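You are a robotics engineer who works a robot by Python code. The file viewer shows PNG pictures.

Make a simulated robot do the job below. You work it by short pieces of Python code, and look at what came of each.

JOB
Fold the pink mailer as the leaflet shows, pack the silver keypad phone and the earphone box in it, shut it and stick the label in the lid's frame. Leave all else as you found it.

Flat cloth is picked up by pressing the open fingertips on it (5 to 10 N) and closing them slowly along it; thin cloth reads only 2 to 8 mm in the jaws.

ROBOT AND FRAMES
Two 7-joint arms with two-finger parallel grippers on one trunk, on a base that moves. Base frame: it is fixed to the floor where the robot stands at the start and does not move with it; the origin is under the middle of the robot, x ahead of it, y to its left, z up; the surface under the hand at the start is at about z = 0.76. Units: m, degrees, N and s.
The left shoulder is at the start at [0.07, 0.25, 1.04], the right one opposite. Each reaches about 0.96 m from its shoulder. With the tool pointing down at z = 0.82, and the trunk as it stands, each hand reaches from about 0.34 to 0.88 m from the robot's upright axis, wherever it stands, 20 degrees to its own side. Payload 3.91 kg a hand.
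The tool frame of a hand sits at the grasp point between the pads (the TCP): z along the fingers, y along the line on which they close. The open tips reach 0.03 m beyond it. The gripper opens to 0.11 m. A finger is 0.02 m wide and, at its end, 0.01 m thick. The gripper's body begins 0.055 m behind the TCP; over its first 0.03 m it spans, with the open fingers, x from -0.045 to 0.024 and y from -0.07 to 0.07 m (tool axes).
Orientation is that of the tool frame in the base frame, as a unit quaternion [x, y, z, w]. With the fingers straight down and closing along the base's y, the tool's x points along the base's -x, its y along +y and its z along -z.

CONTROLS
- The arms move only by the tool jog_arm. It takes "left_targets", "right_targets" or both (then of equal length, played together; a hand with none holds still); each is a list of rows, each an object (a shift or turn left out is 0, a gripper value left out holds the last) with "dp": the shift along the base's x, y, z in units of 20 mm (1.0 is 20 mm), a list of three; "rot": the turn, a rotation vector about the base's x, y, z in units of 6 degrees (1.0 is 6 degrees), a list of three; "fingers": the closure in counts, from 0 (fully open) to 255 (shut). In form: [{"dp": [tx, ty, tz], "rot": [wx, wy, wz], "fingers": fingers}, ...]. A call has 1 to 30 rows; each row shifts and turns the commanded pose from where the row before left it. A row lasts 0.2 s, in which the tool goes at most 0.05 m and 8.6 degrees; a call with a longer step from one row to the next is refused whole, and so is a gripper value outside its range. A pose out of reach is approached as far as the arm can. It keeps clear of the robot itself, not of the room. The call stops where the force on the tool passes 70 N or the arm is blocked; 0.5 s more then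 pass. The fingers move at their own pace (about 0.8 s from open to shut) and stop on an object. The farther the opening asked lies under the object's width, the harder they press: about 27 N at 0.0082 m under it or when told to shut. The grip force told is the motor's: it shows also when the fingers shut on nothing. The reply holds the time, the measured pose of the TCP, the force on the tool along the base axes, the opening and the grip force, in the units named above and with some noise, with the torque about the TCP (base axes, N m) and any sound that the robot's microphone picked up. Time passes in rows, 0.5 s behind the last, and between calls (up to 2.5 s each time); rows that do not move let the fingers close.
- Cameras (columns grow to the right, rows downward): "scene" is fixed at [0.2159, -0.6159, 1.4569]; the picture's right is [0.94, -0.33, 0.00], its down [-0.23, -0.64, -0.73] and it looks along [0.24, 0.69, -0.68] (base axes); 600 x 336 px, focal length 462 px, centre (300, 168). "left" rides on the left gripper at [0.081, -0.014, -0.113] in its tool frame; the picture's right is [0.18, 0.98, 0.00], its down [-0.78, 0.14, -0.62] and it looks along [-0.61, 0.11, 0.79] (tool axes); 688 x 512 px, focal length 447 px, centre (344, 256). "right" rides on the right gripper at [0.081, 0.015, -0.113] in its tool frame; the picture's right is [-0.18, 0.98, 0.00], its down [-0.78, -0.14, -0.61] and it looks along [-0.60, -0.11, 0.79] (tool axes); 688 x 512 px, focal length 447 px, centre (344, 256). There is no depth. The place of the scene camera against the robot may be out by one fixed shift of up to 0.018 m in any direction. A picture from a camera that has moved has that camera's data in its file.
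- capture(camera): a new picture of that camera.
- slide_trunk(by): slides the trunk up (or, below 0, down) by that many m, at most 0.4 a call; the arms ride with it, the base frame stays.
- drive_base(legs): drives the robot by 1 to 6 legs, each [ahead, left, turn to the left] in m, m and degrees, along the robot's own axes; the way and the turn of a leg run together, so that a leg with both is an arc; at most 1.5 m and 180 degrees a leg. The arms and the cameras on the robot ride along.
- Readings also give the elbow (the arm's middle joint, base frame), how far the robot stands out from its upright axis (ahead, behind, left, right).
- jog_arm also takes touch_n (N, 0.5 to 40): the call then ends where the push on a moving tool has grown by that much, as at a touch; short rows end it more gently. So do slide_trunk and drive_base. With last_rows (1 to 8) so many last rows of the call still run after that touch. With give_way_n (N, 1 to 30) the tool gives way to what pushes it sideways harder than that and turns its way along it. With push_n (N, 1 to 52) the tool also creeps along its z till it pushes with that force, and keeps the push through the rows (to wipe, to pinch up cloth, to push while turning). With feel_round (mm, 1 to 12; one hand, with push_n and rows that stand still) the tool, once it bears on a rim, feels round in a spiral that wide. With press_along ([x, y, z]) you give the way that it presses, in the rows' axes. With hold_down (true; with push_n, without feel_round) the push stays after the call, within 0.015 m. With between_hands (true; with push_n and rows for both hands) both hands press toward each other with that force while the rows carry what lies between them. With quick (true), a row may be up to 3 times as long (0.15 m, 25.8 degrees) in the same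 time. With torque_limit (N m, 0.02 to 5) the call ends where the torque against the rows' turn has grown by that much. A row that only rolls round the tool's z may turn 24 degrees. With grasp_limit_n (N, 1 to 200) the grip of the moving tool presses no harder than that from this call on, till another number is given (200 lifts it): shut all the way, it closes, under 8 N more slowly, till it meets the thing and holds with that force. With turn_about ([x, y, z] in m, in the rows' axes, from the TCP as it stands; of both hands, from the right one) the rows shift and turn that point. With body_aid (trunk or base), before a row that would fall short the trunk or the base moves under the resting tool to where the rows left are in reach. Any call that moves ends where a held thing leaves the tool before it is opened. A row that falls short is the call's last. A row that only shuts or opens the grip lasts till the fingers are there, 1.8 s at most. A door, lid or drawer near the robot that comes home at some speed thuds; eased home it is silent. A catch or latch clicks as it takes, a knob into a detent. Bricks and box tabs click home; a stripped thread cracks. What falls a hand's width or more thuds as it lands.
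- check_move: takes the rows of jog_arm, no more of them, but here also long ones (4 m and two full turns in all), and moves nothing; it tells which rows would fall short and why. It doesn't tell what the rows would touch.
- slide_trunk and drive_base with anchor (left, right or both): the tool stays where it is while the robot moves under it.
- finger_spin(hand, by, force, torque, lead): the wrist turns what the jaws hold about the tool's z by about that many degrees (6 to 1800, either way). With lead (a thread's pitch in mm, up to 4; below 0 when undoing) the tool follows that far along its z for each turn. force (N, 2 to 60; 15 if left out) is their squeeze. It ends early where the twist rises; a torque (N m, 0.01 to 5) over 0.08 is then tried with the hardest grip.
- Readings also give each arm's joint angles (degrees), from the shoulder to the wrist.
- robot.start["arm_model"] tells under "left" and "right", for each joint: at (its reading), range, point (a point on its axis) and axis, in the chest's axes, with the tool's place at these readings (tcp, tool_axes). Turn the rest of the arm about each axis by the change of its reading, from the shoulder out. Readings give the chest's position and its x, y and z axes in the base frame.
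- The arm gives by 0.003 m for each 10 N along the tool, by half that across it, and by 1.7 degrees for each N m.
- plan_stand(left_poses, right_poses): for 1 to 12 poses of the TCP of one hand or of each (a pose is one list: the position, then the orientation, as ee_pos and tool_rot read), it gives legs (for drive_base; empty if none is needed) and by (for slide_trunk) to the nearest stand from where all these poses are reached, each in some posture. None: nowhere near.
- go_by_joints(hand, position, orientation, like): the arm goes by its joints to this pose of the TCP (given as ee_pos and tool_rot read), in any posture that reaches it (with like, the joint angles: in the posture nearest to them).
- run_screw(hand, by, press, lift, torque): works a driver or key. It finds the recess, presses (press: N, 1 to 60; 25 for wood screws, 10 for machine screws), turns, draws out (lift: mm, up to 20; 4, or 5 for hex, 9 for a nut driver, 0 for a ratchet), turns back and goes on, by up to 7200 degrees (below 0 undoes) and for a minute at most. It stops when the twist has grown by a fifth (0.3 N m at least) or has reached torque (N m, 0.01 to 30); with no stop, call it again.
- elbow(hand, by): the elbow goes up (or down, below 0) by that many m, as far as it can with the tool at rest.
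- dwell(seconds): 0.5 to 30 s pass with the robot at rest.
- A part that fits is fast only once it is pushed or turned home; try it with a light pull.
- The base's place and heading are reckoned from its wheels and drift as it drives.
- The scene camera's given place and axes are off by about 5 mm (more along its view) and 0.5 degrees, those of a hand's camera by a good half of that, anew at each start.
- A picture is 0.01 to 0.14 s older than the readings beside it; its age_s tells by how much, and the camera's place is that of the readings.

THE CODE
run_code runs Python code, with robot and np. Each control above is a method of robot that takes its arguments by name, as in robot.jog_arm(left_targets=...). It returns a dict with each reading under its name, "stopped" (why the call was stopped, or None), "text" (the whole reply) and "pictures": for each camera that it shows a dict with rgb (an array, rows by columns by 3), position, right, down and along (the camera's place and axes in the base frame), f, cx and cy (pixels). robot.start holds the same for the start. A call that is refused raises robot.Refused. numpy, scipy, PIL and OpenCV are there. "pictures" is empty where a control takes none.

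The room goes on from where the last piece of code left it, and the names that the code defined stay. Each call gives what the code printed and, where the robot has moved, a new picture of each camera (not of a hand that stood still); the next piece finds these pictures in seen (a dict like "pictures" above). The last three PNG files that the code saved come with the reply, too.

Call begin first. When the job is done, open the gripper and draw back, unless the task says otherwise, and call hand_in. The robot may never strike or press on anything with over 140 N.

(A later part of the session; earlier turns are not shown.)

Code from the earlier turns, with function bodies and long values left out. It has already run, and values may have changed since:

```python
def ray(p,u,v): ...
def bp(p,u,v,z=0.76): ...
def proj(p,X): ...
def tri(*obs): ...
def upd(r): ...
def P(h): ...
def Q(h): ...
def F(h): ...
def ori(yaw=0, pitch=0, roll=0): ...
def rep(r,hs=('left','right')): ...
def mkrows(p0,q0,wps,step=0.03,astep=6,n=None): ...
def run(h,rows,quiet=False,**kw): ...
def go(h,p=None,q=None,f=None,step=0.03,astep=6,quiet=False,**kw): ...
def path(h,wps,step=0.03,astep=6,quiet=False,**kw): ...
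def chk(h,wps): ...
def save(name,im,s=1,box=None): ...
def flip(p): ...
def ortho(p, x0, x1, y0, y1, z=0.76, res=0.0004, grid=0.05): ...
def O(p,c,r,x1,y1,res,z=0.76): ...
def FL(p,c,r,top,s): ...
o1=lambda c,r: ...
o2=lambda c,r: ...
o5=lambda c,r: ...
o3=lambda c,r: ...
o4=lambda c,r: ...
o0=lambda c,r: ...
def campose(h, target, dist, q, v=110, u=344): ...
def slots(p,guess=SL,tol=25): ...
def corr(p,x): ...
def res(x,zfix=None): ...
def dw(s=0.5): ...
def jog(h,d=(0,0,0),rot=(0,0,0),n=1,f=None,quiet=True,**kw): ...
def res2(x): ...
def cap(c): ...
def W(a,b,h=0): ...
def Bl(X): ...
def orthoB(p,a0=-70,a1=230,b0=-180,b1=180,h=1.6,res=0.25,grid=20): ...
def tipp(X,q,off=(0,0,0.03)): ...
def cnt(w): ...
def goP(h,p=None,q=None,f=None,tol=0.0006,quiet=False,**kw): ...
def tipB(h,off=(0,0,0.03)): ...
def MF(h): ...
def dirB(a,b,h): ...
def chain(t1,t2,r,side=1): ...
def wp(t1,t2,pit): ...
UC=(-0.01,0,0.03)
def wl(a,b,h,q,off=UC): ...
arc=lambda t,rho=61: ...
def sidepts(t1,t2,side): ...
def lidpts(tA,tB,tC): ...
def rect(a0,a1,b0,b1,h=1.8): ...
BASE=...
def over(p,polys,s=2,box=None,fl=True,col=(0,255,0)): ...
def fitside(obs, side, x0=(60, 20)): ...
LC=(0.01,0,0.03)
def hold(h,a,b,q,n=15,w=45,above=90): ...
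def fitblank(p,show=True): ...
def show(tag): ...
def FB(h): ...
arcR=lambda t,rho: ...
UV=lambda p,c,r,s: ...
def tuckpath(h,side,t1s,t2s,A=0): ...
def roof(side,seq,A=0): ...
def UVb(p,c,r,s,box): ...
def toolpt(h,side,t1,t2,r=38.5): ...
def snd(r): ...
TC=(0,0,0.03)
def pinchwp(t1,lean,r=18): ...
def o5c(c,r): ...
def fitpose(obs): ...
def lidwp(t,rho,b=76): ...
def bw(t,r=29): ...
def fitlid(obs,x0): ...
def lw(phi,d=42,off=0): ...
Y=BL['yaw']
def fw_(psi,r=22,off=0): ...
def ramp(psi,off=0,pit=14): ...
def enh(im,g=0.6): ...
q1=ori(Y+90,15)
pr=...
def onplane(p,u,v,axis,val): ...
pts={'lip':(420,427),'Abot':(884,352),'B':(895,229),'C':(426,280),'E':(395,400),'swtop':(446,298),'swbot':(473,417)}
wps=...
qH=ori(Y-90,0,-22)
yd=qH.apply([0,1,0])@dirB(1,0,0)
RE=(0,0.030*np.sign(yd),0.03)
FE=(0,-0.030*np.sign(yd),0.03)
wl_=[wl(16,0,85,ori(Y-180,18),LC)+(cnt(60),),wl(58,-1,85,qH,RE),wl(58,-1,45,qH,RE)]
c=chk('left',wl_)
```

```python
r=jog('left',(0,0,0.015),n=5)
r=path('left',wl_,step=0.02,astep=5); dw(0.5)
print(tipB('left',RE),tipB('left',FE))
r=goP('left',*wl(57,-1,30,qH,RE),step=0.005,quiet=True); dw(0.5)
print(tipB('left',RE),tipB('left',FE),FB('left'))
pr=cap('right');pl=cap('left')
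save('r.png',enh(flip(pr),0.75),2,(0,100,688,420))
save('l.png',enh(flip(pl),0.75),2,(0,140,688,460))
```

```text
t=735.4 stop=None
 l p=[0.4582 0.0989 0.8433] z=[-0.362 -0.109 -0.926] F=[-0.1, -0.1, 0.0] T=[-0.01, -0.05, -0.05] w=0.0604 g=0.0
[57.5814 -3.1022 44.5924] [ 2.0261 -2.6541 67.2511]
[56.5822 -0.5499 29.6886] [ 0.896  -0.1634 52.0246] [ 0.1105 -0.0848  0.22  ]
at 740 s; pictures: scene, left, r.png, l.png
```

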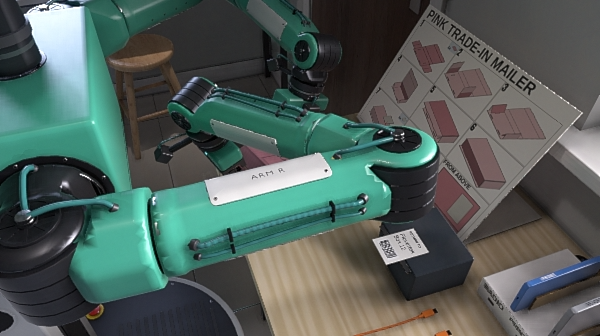

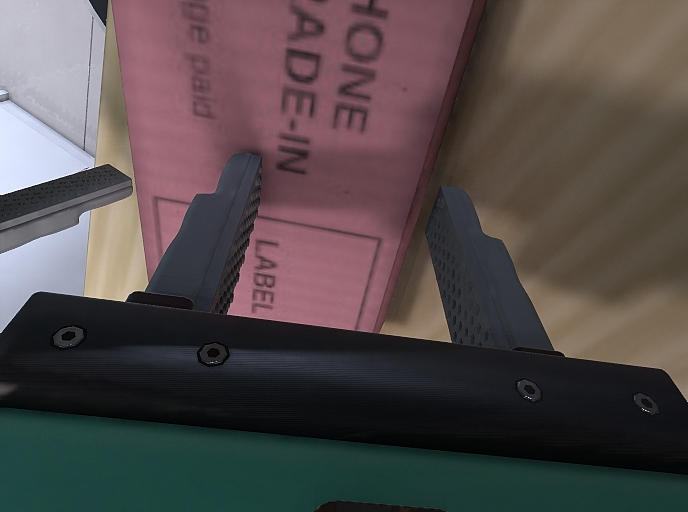

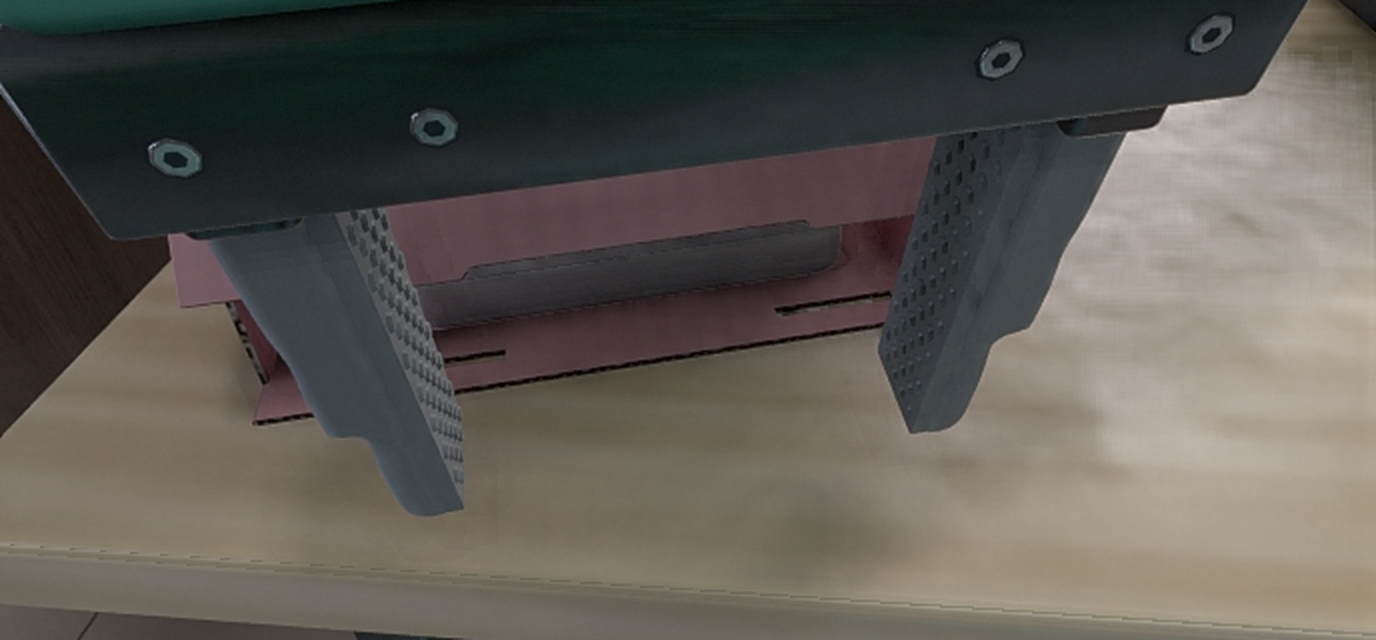

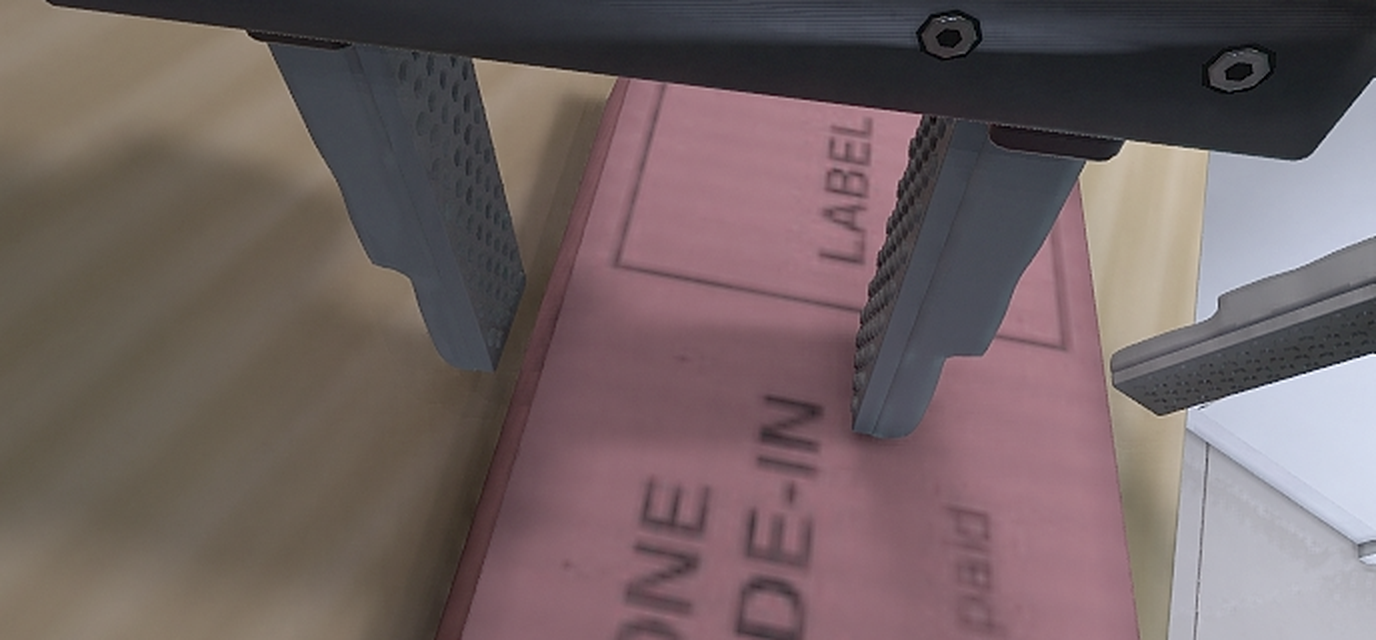

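```python
r=go('left',*wl(56,-1,21,qH,RE),step=0.003,quiet=True)
r=goP('left',*wl(51.5,-1,20,qH,RE),step=0.002,quiet=True); dw(0.5)
print(tipB('left',RE),tipB('left',FE),FB('left'))
q=ori(Y,14)
r=goP('right',*wl(-74,-2,13,q,UC),step=0.005,quiet=True); dw(0.5); print(tipB('right',UC),FB('right'))
for a in (-64,-59,-55):
    r=go('right',*wl(a,-2,13,q,UC),step=0.002,quiet=True); r2=dw(0.5); print(a,np.round(tipB('right',UC),1),np.round(FB('right'),1),np.round(FB('left'),1),snd(r),snd(r2))
pr=cap('right');pl=cap('left')
save('r.png',enh(flip(pr),0.75),2,(0,100,688,420))
save('l.png',enh(flip(pl),0.75),2,(0,140,688,460))
```

```text
[52.9036 -2.0009 18.8897] [-2.785  -1.7793 41.2218] [-0.6221 -0.1288  0.42  ]
[-73.6518  -1.3743  12.0651] [-0.0927 -0.0664 -0.04  ]
-64 [-64.5  -0.9  14.1] [-0.4 -0.4  0.1] [-0.1  0.3  0.3] [] []
-59 [-58.1  -1.8  11.4] [-0.9  0.8 -0.6] [ 0.6 -0.3  1.3] [] []
-55 [-53.7  -2.4  12. ] [-1.4  0.4 -0.4] [ 1.  -0.2  0.7] [] []
at 752 s; pictures: scene, right, left, r.png, l.png
```

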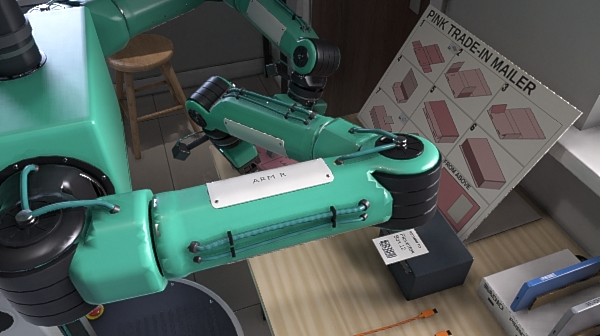

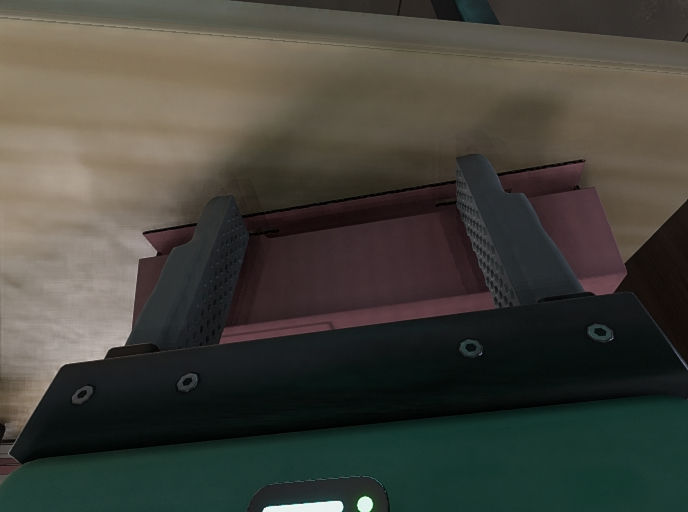

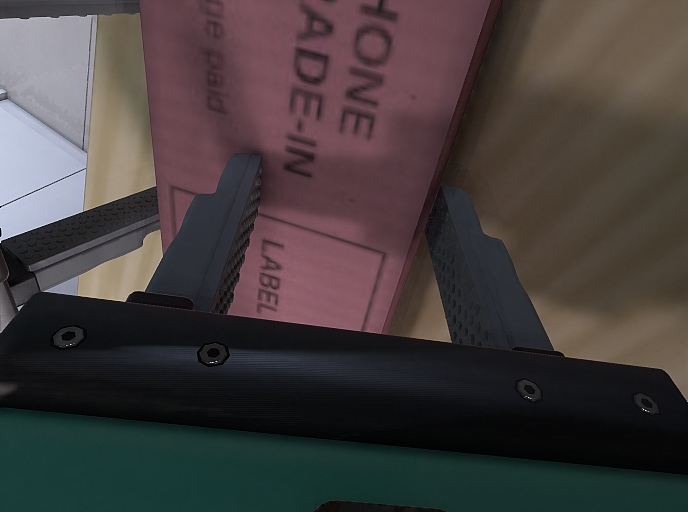

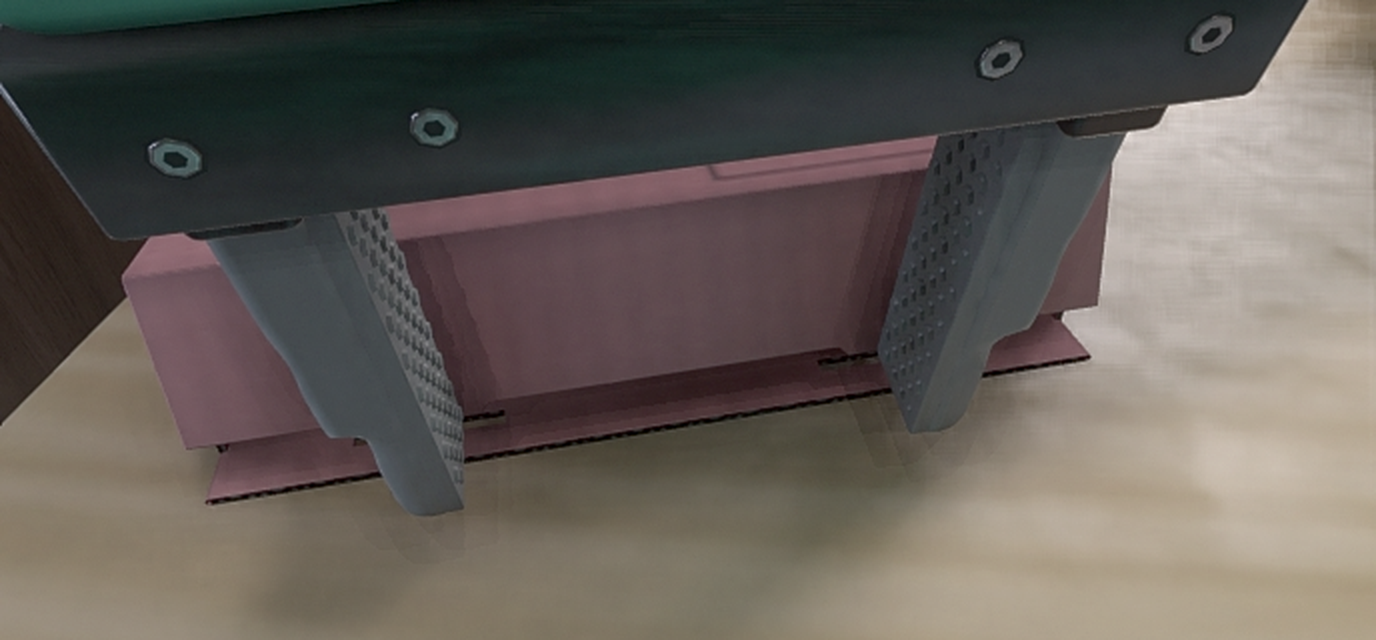

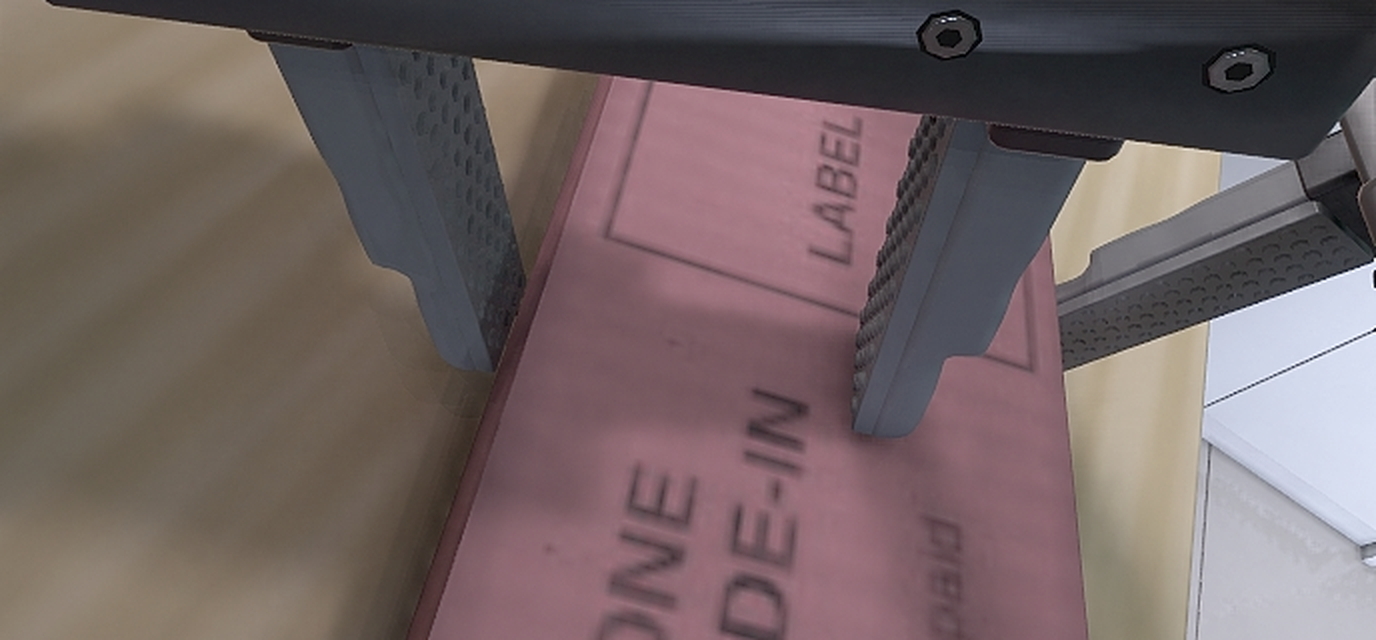

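```python
for k,(c,r_) in {'lipL':(207,503),'lipR':(1089,357),'slotLin':(503,412),'slotRin':(819,361)}.items():
    u,v=UV(pr,c/2,r_/2+100,1); print(k,np.round(onplane(pr,u,v,2,1.0),1))
for k,(c,r_,bb) in {'El':(189,449,87),'Er':(1097,305,-90),'Cl':(122,278,87)}.items():
    u,v=UV(pr,c/2,r_/2+100,1); print(k,np.round(onplane(pr,u,v,1,bb),1))
for i in range(4):
    r=jog('right',dirB(1,0,0)*0.0012,n=2); r2=dw(0.5); F=FB('right'); print(np.round(tipB('right',UC),1),np.round(F,1),np.round(FB('left'),1),snd(r),snd(r2))
    if F[0]<-3.5: break
pr=cap('right');pl=cap('left')
save('r.png',enh(flip(pr),0.75),2,(0,100,688,420))
save('l.png',enh(flip(pl),0.75),2,(0,140,688,460))
```

```text
lipL [-56.2  88.2   1. ]
lipR [-56.3 -89.8   1. ]
slotLin [-44.4  32.6   1. ]
slotRin [-44.3 -34.6   1. ]
El [-54.7  87.   13.8]
Er [-53.9 -90.   13. ]
Cl [-47.3  87.   46.7]
[-54.8  -2.8  11.8] [-0.8 -0.2 -0.4] [0.6 0.4 1.3] [] []
[-53.8  -2.2  11.9] [-1.8 -0.4 -0.7] [0.6 0.2 1.3] [] []
[-51.3  -1.8  12.5] [-1.4 -0.1 -0. ] [ 0.6 -0.3  0.2] [] []
[-50.6  -1.4  13.6] [-1.4 -0.2 -0.2] [0.7 0.3 0.1] [] []
at 757 s; pictures: scene, right, r.png, l.png
```

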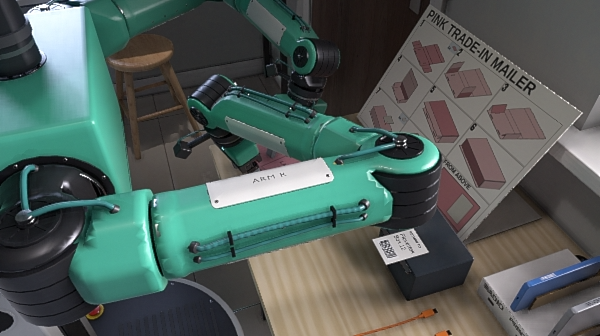

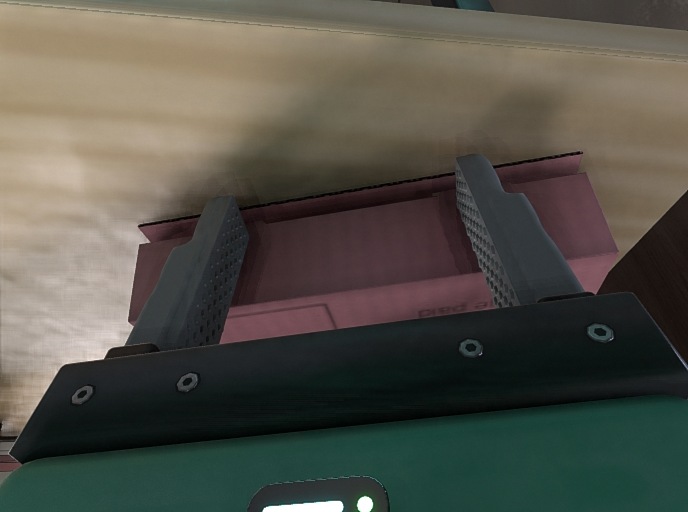

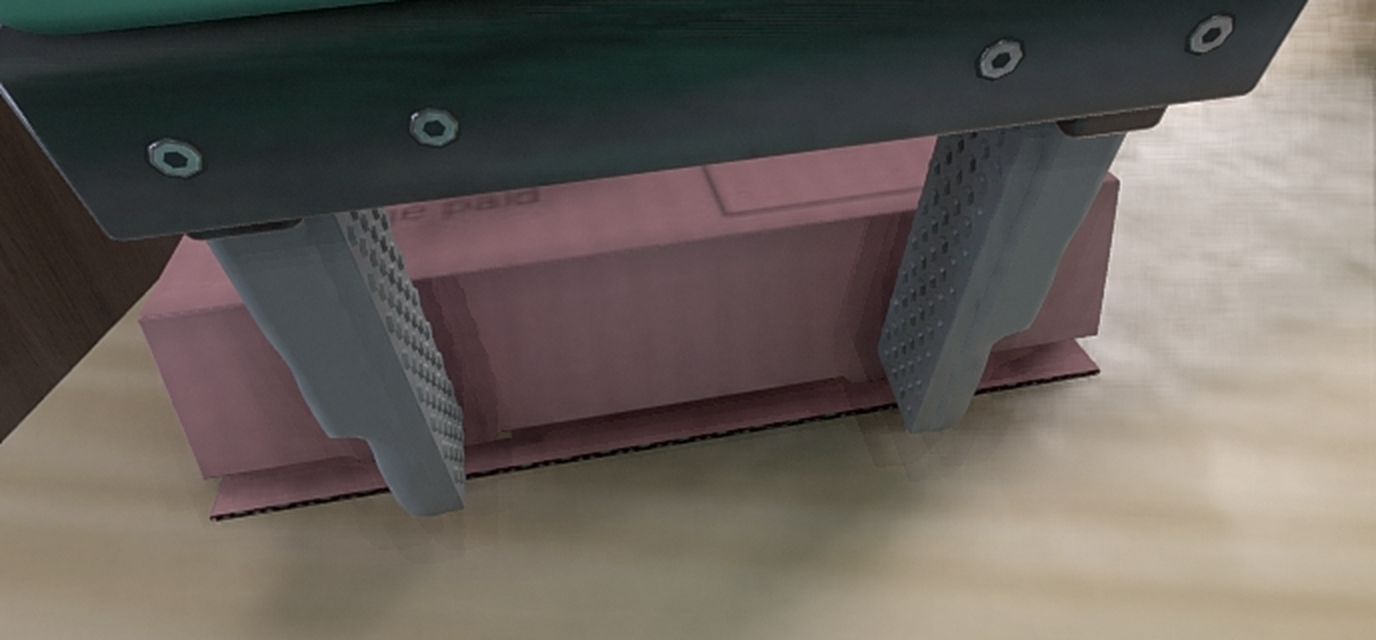

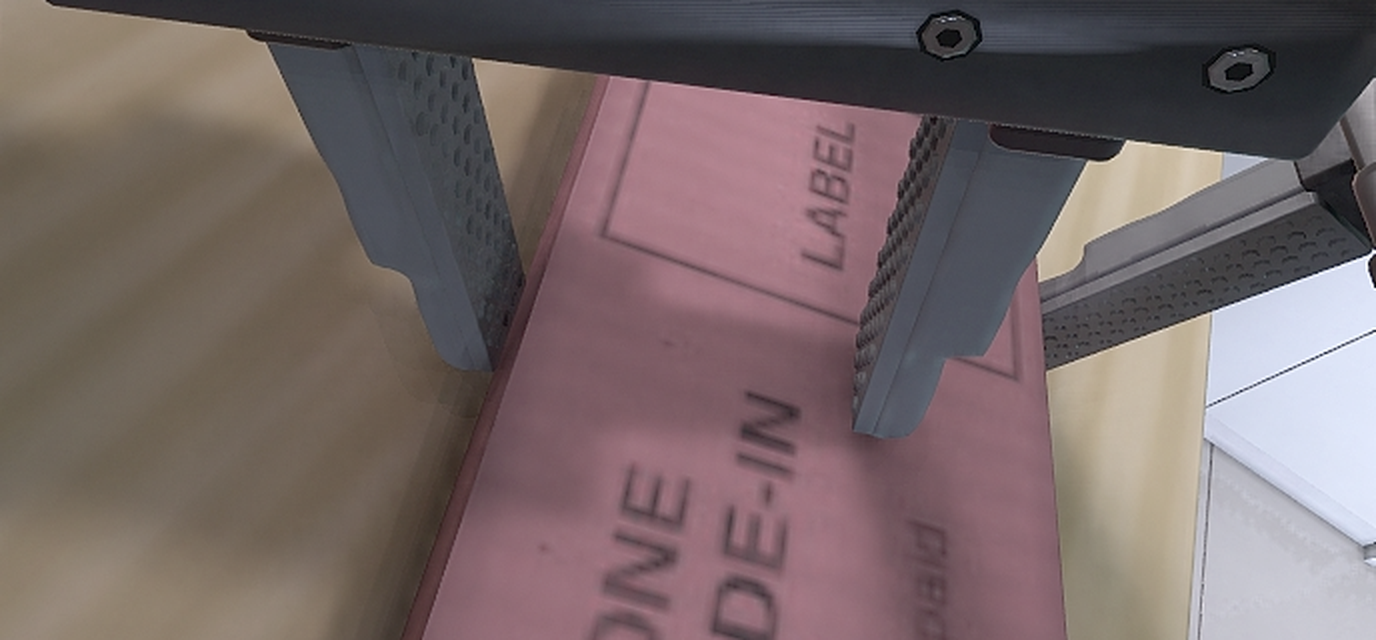

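```python
for k,(c,r_) in {'lipL':(211,519),'lipR':(1099,372)}.items():
    u,v=UV(pr,c/2,r_/2+100,1); print(k,np.round(onplane(pr,u,v,2,1.0),1))
for k,(c,r_,bb) in {'El':(204,478,87),'Er':(1097,334,-90),'Cl':(139,319,87),'Cr':(1119,180,-90)}.items():
    u,v=UV(pr,c/2,r_/2+100,1); print(k,np.round(onplane(pr,u,v,1,bb),1))
for i in range(5):
    r=jog('right',dirB(1,0,0)*0.001,n=2); r2=dw(0.5); F=FB('right'); print(np.round(tipB('right',UC),1),np.round(F,1),np.round(FB('left'),1),snd(r),snd(r2))
    if F[0]<-4: break
pr=cap('right');pl=cap('left')
save('r.png',enh(flip(pr),0.75),2,(0,100,688,420))
save('l.png',enh(flip(pl),0.75),2,(0,140,688,460))
```

```text
lipL [-54.6  88.1   1. ]
lipR [-55.1 -89.9   1. ]
El [-52.   87.    9.2]
Er [-51.1 -90.    8.1]
Cl [-45.6  87.   41.7]
Cr [-44.7 -90.   40.9]
[-50.2  -2.5  12.9] [-0.8 -0.  -0.2] [ 0.9  0.1 -0. ] [] []
[-48.7  -1.6  12.1] [-2.2 -0.2  0.5] [ 1.8 -0.6 -0.4] [] []
[-48.8  -1.4  12.1] [-1.7 -0.2  0. ] [ 1.8 -0.1 -0.3] [] []
[-47.8  -3.3  13.4] [-2.3  0.4 -0.1] [ 2.  -0.2  0.1] [] []
[-45.5  -3.3  12.3] [-2.  -0.1 -0.1] [2.2 0.2 0.1] ['heard: click, click'] []
at 763 s; pictures: scene, right, r.png, l.png
```

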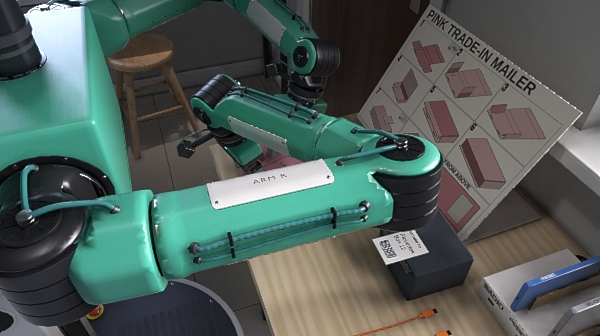

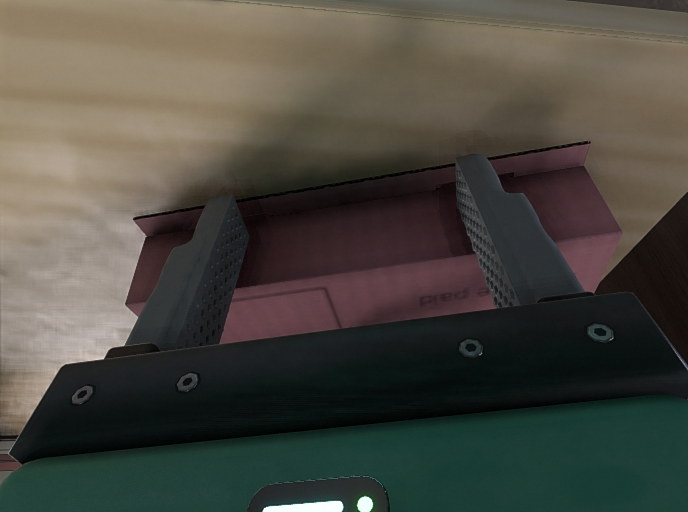

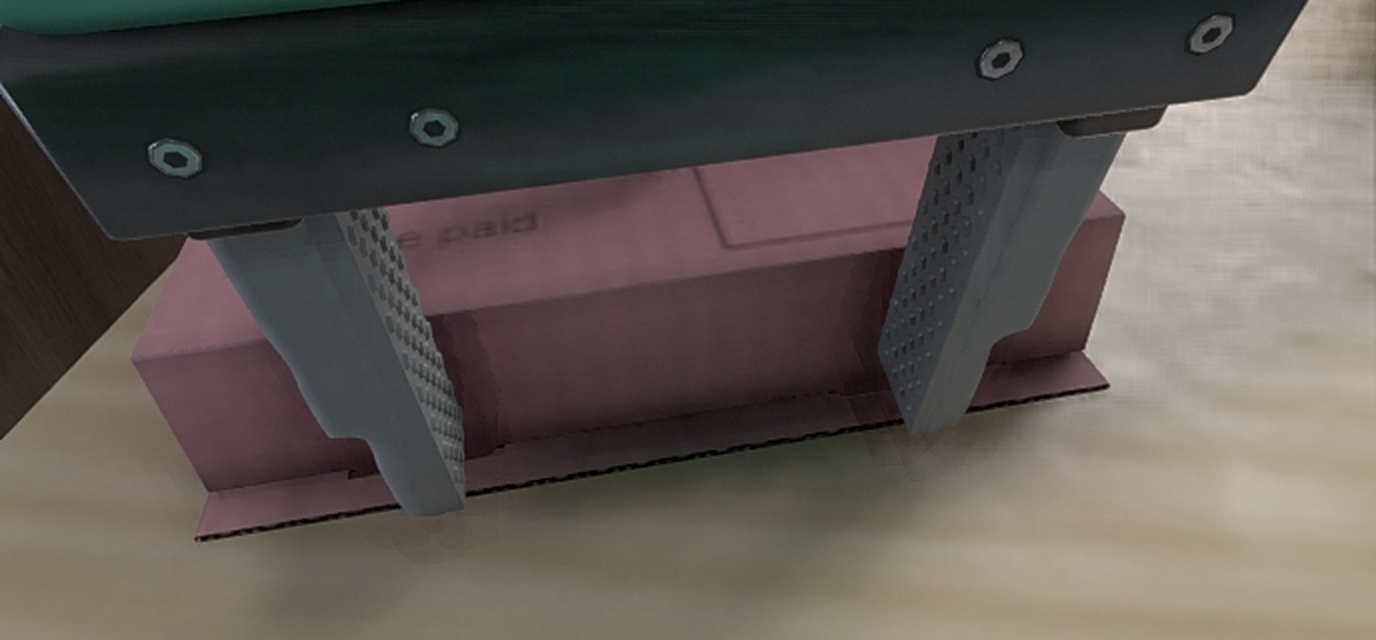

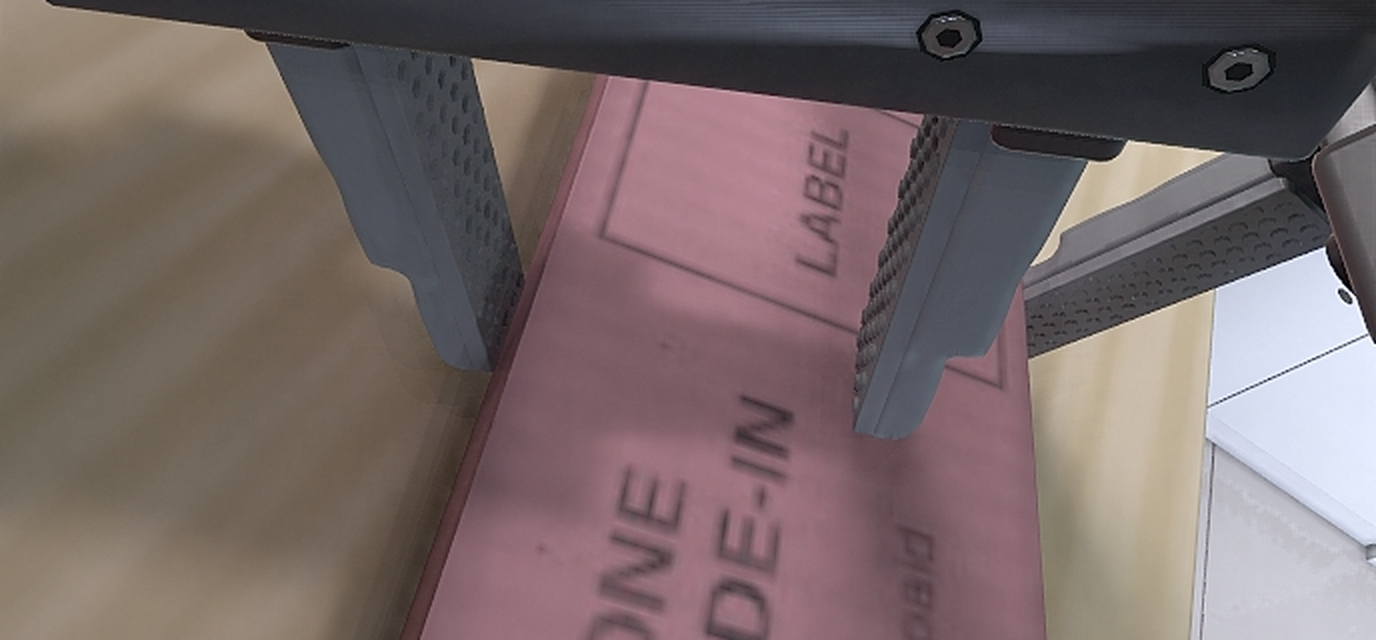

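```python
r=jog('left',dirB(1,0,0)*0.002,n=2)
r=jog('left',(0,0,-0.010),n=10,touch_n=5); r2=dw(0.5); print(tipB('left',FE),FB('left'),snd(r),snd(r2))
r=go('right',*wl(-60,-2,14,q,UC),step=0.003,quiet=True); print(snd(r))
r=go('right',*wl(-85,-2,22,q,UC),step=0.01,quiet=True); print(snd(r))
r=jog('left',dirB(1,0,0)*0.003+np.array([0,0,0.008]),n=4); print(snd(r))
r=go('left',*wl(65,0,90,qH,RE),step=0.015,quiet=True); print(snd(r))
r=dw(2); print(snd(r))
pr=cap('right');pl=cap('left')
save('r.png',enh(flip(pr),0.75),2,(0,100,688,420))
save('l.png',enh(flip(pl),0.75),1.5)
```

```text
t=765.1 stop=stopped in row 7 (left hand): the force on the tool changed by as much as was asked; the commanded pose now lies on the row's line, as far along as the tool got
 l p=[0.4545 0.0988 0.8133] z=[-0.356 -0.109 -0.928] F=[1.5, 1.0, 1.9] T=[0.0, -0.02, 0.0] w=0.0606 g=0.4
[-1.3896 -2.0411 37.0308] [ 1.9876 -0.0146  1.87  ] ["stopped in row 7 (left hand): the force on the tool changed by as much as was asked; the commanded pose now lies on the row's line, as far along as the tool got"] []
[]
[]
[]
[]
[]
at 772 s; pictures: scene, right, left, r.png, l.png
```

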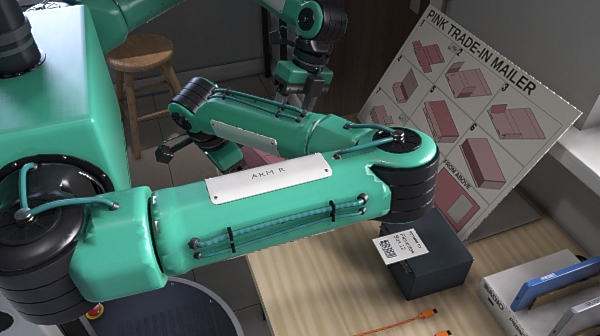

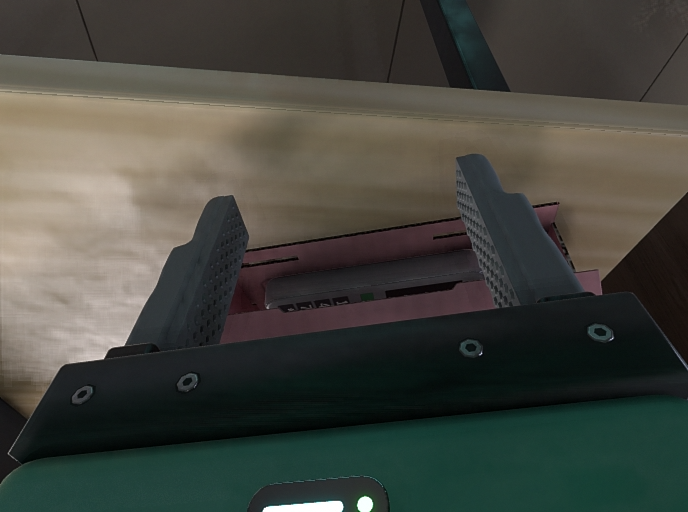

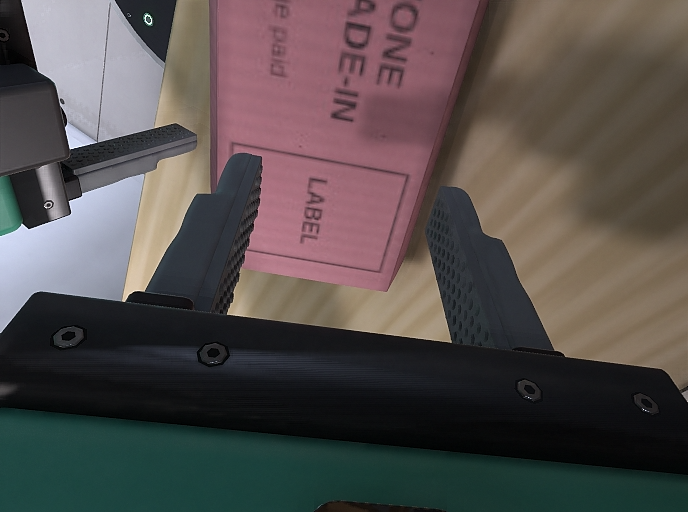

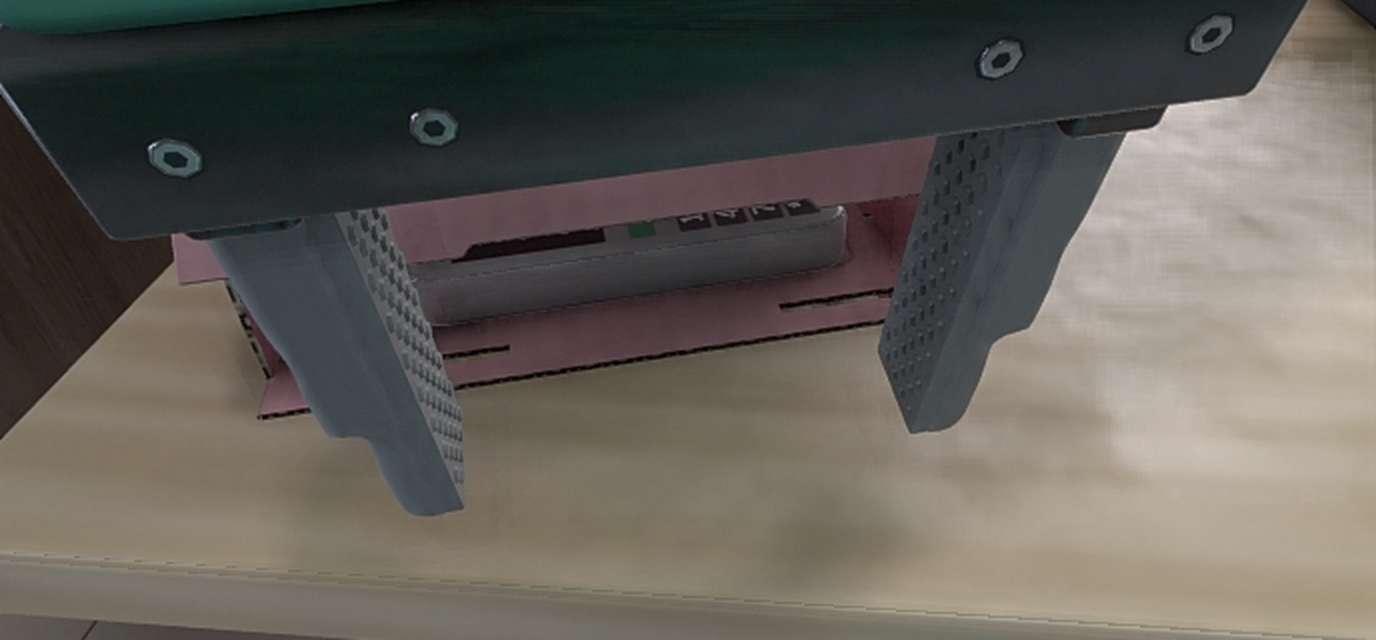

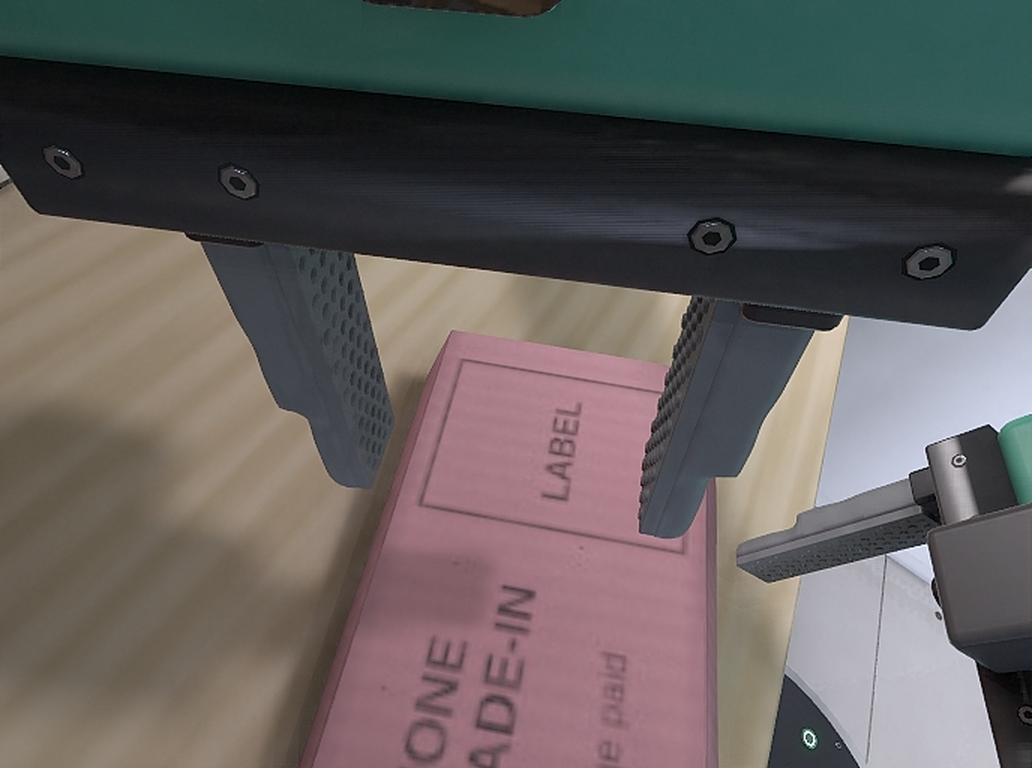

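```python
for k,(c,r_) in {'lipL':(259,418),'slotLin':(509,349),'slotRin':(780,306)}.items():
    u,v=UV(pr,c/2,r_/2+100,1); print(k,np.round(onplane(pr,u,v,2,1.0),1))
r=go('left',*wl(60,-1,40,qH,RE),step=0.012,quiet=True)
r=go('left',*wl(59,-1,21,qH,RE),step=0.004,quiet=True)
r=goP('left',*wl(53.5,-1,20,qH,RE),step=0.002,quiet=True); dw(0.5)
print(tipB('left',RE),tipB('left',FE),FB('left'))
r=goP('right',*wl(-72,-2,13,q,UC),step=0.005,quiet=True); dw(0.5); print(tipB('right',UC),FB('right'))
for a in (-62,-57,-53,-51):
    r=go('right',*wl(a,-2,13,q,UC),step=0.002,quiet=True); r2=dw(0.5); print(a,np.round(tipB('right',UC),1),np.round(FB('right'),1),np.round(FB('left'),1),snd(r),snd(r2))
pr=cap('right');pl=cap('left')
save('r.png',enh(flip(pr),0.75),2,(0,100,688,420))
save('l.png',enh(flip(pl),0.75),2,(0,140,688,460))
```

```text
lipL [-54.7  87.7   1. ]
slotLin [-43.7  32.    1. ]
slotRin [-42.9 -35.    1. ]
[53.1475 -1.7161 20.5637] [-2.5059 -1.4807 42.9832] [ 0.2991 -0.3284  0.65  ]
[-72.3532  -1.9629  12.594 ] [0.2354 0.0555 0.61  ]
-62 [-61.6  -1.1  14.8] [-0.8  0.1 -0. ] [0.6 0.4 0.8] [] []
-57 [-57.5  -2.9  13. ] [-0.5 -0.1 -0.1] [0.6 0.3 0.5] [] []
-53 [-52.2  -2.8  12.5] [-2.  -0.3 -0.3] [ 1.2 -0.2  0.6] [] []
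-51 [-51.6  -1.3  11.1] [-1.5 -0.3 -0.7] [1.5 0.  0.5] [] []
at 789 s; pictures: scene, right, left, r.png, l.png
```

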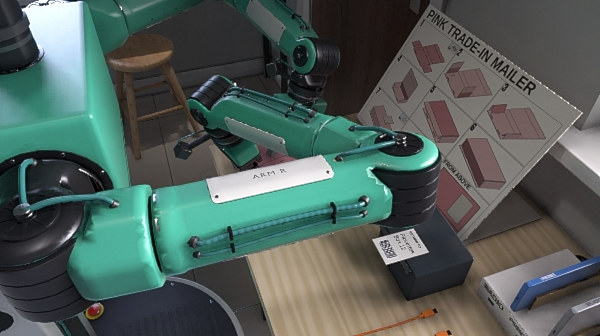

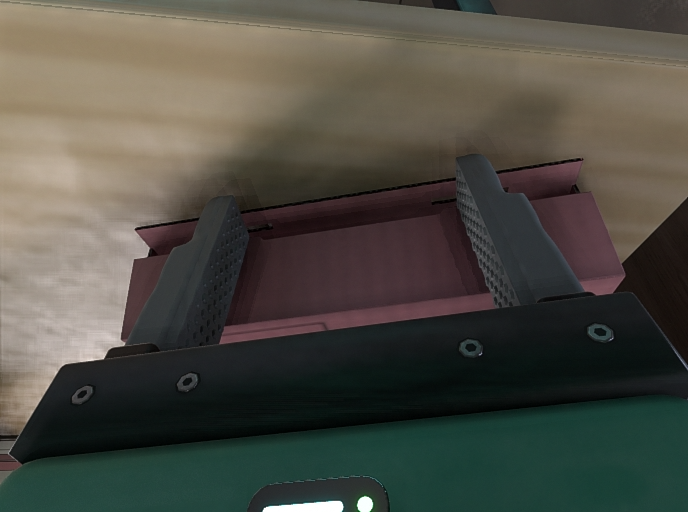

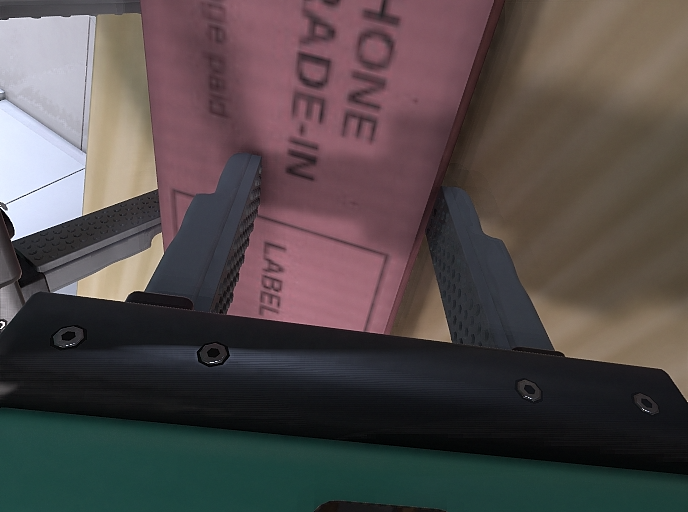

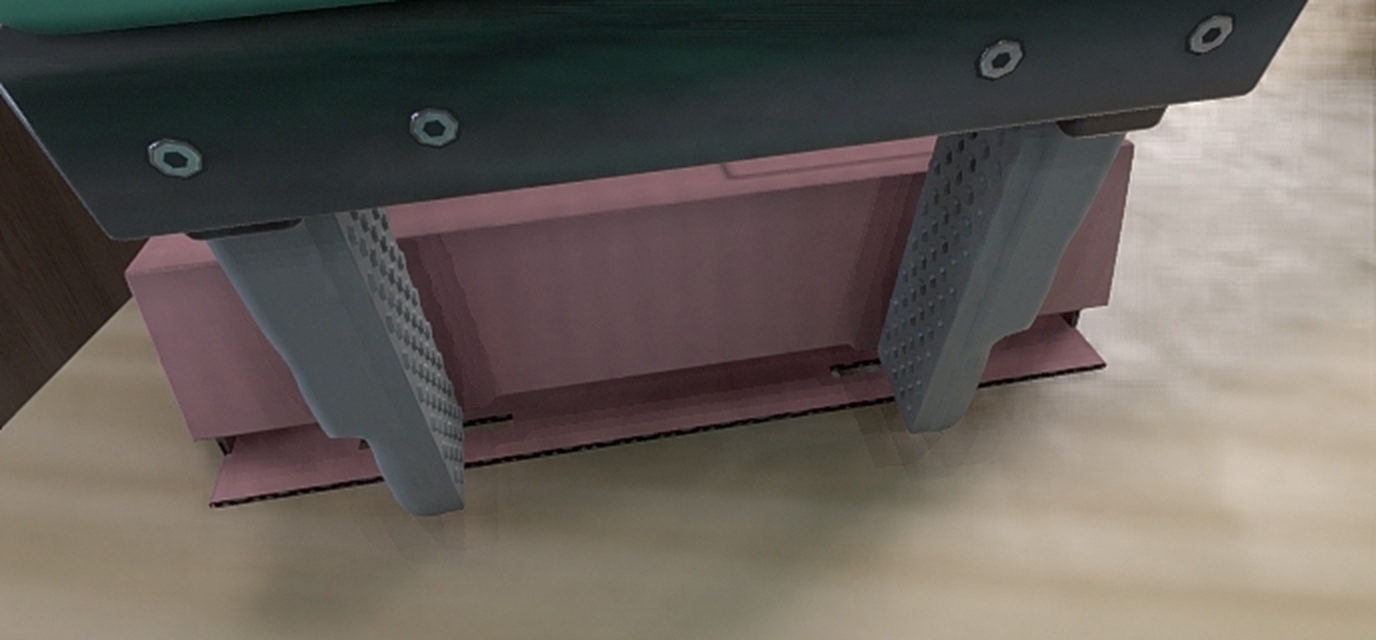

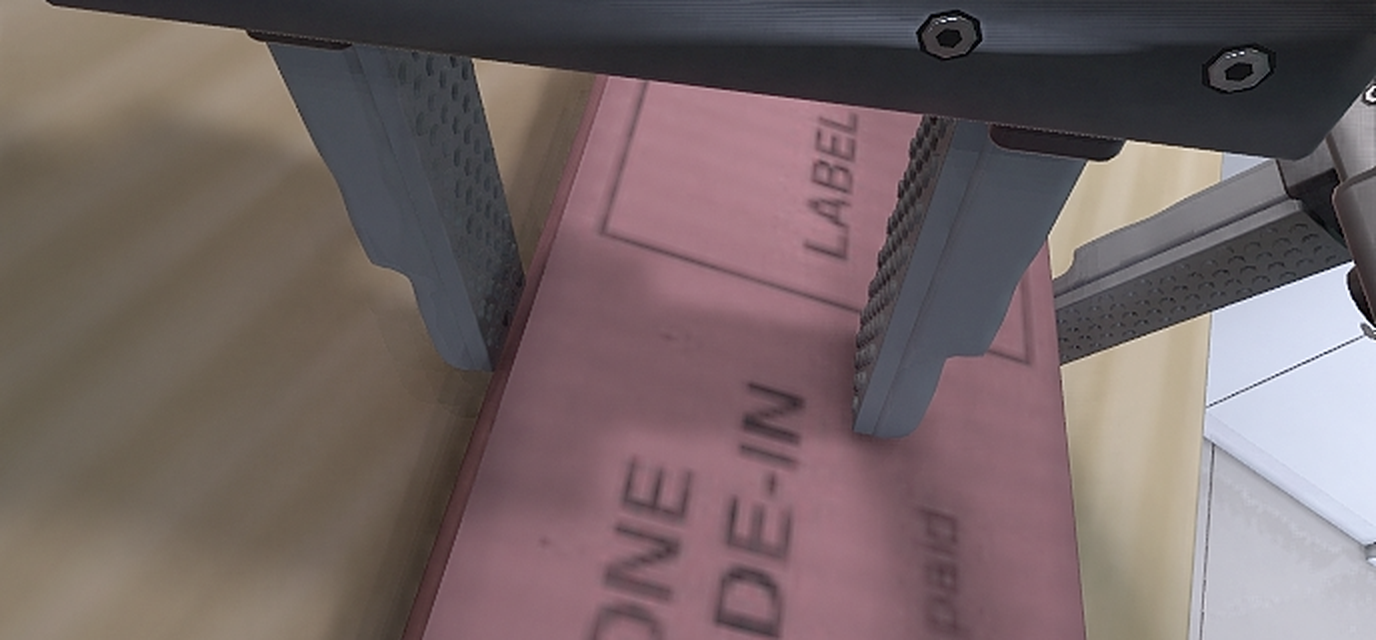

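```python
r=jog('left',(0,0,-0.004),n=4); print(snd(r))
r=jog('left',n=8,push_n=8,press_along=[0,0,-1],hold_down=True); print(snd(r)); dw(0.5)
print(tipB('left',FE),FB('left'),FB('right'))
pr0=cap('right'); save('r0.png',enh(flip(pr0),0.75),2,(0,180,688,400))
for i in range(7):
    r=jog('right',dirB(1,0,0)*0.001,n=2); r2=dw(0.5); F=FB('right'); s=snd(r)+snd(r2); print(np.round(tipB('right',UC),1),np.round(F,1),np.round(tipB('left',FE),1),np.round(FB('left'),1),s)
    if F[0]<-9 or s: break
pr=cap('right');pl=cap('left')
save('r.png',enh(flip(pr),0.75),2,(0,180,688,400))
save('l.png',enh(flip(pl),0.75),2,(0,140,688,460))
```

```text
[]
[]
[-3.0045  0.5811 36.2024] [1.7087 0.2765 7.44  ] [-0.5481 -0.4427  0.44  ]
[-50.3  -0.7  14. ] [-2.2  0.3  0.3] [-3.   0.6 36.2] [1.9 0.3 6.8] []
[-48.8  -2.9  13.4] [-6.8 -0.1  1.3] [-2.9  0.6 36.3] [2.8 0.5 7.2] []
[-48.8  -3.   13.1] [-5.6  0.2  1.2] [-2.9  0.6 36.3] [2.4 0.1 7.6] []
[-50.1  -2.3  14.4] [-6.4  0.1  1. ] [-2.9  0.6 36.4] [2.6 0.4 7.4] []
[-50.1  -2.3  14.4] [-6.5 -0.4  0.8] [-2.9  0.6 36.4] [2.8 0.5 7.4] []
[-47.   -2.7  14.3] [-5.9 -0.1  0.3] [-2.9  0.6 36.4] [3.  0.5 7.7] []
[-46.3  -2.   12.4] [-5.6 -0.1 -0.2] [-2.8  0.6 35.9] [2.  0.2 7.2] ['heard: click, click']
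at 800 s; pictures: scene, right, left, r0.png, r.png, l.png
```

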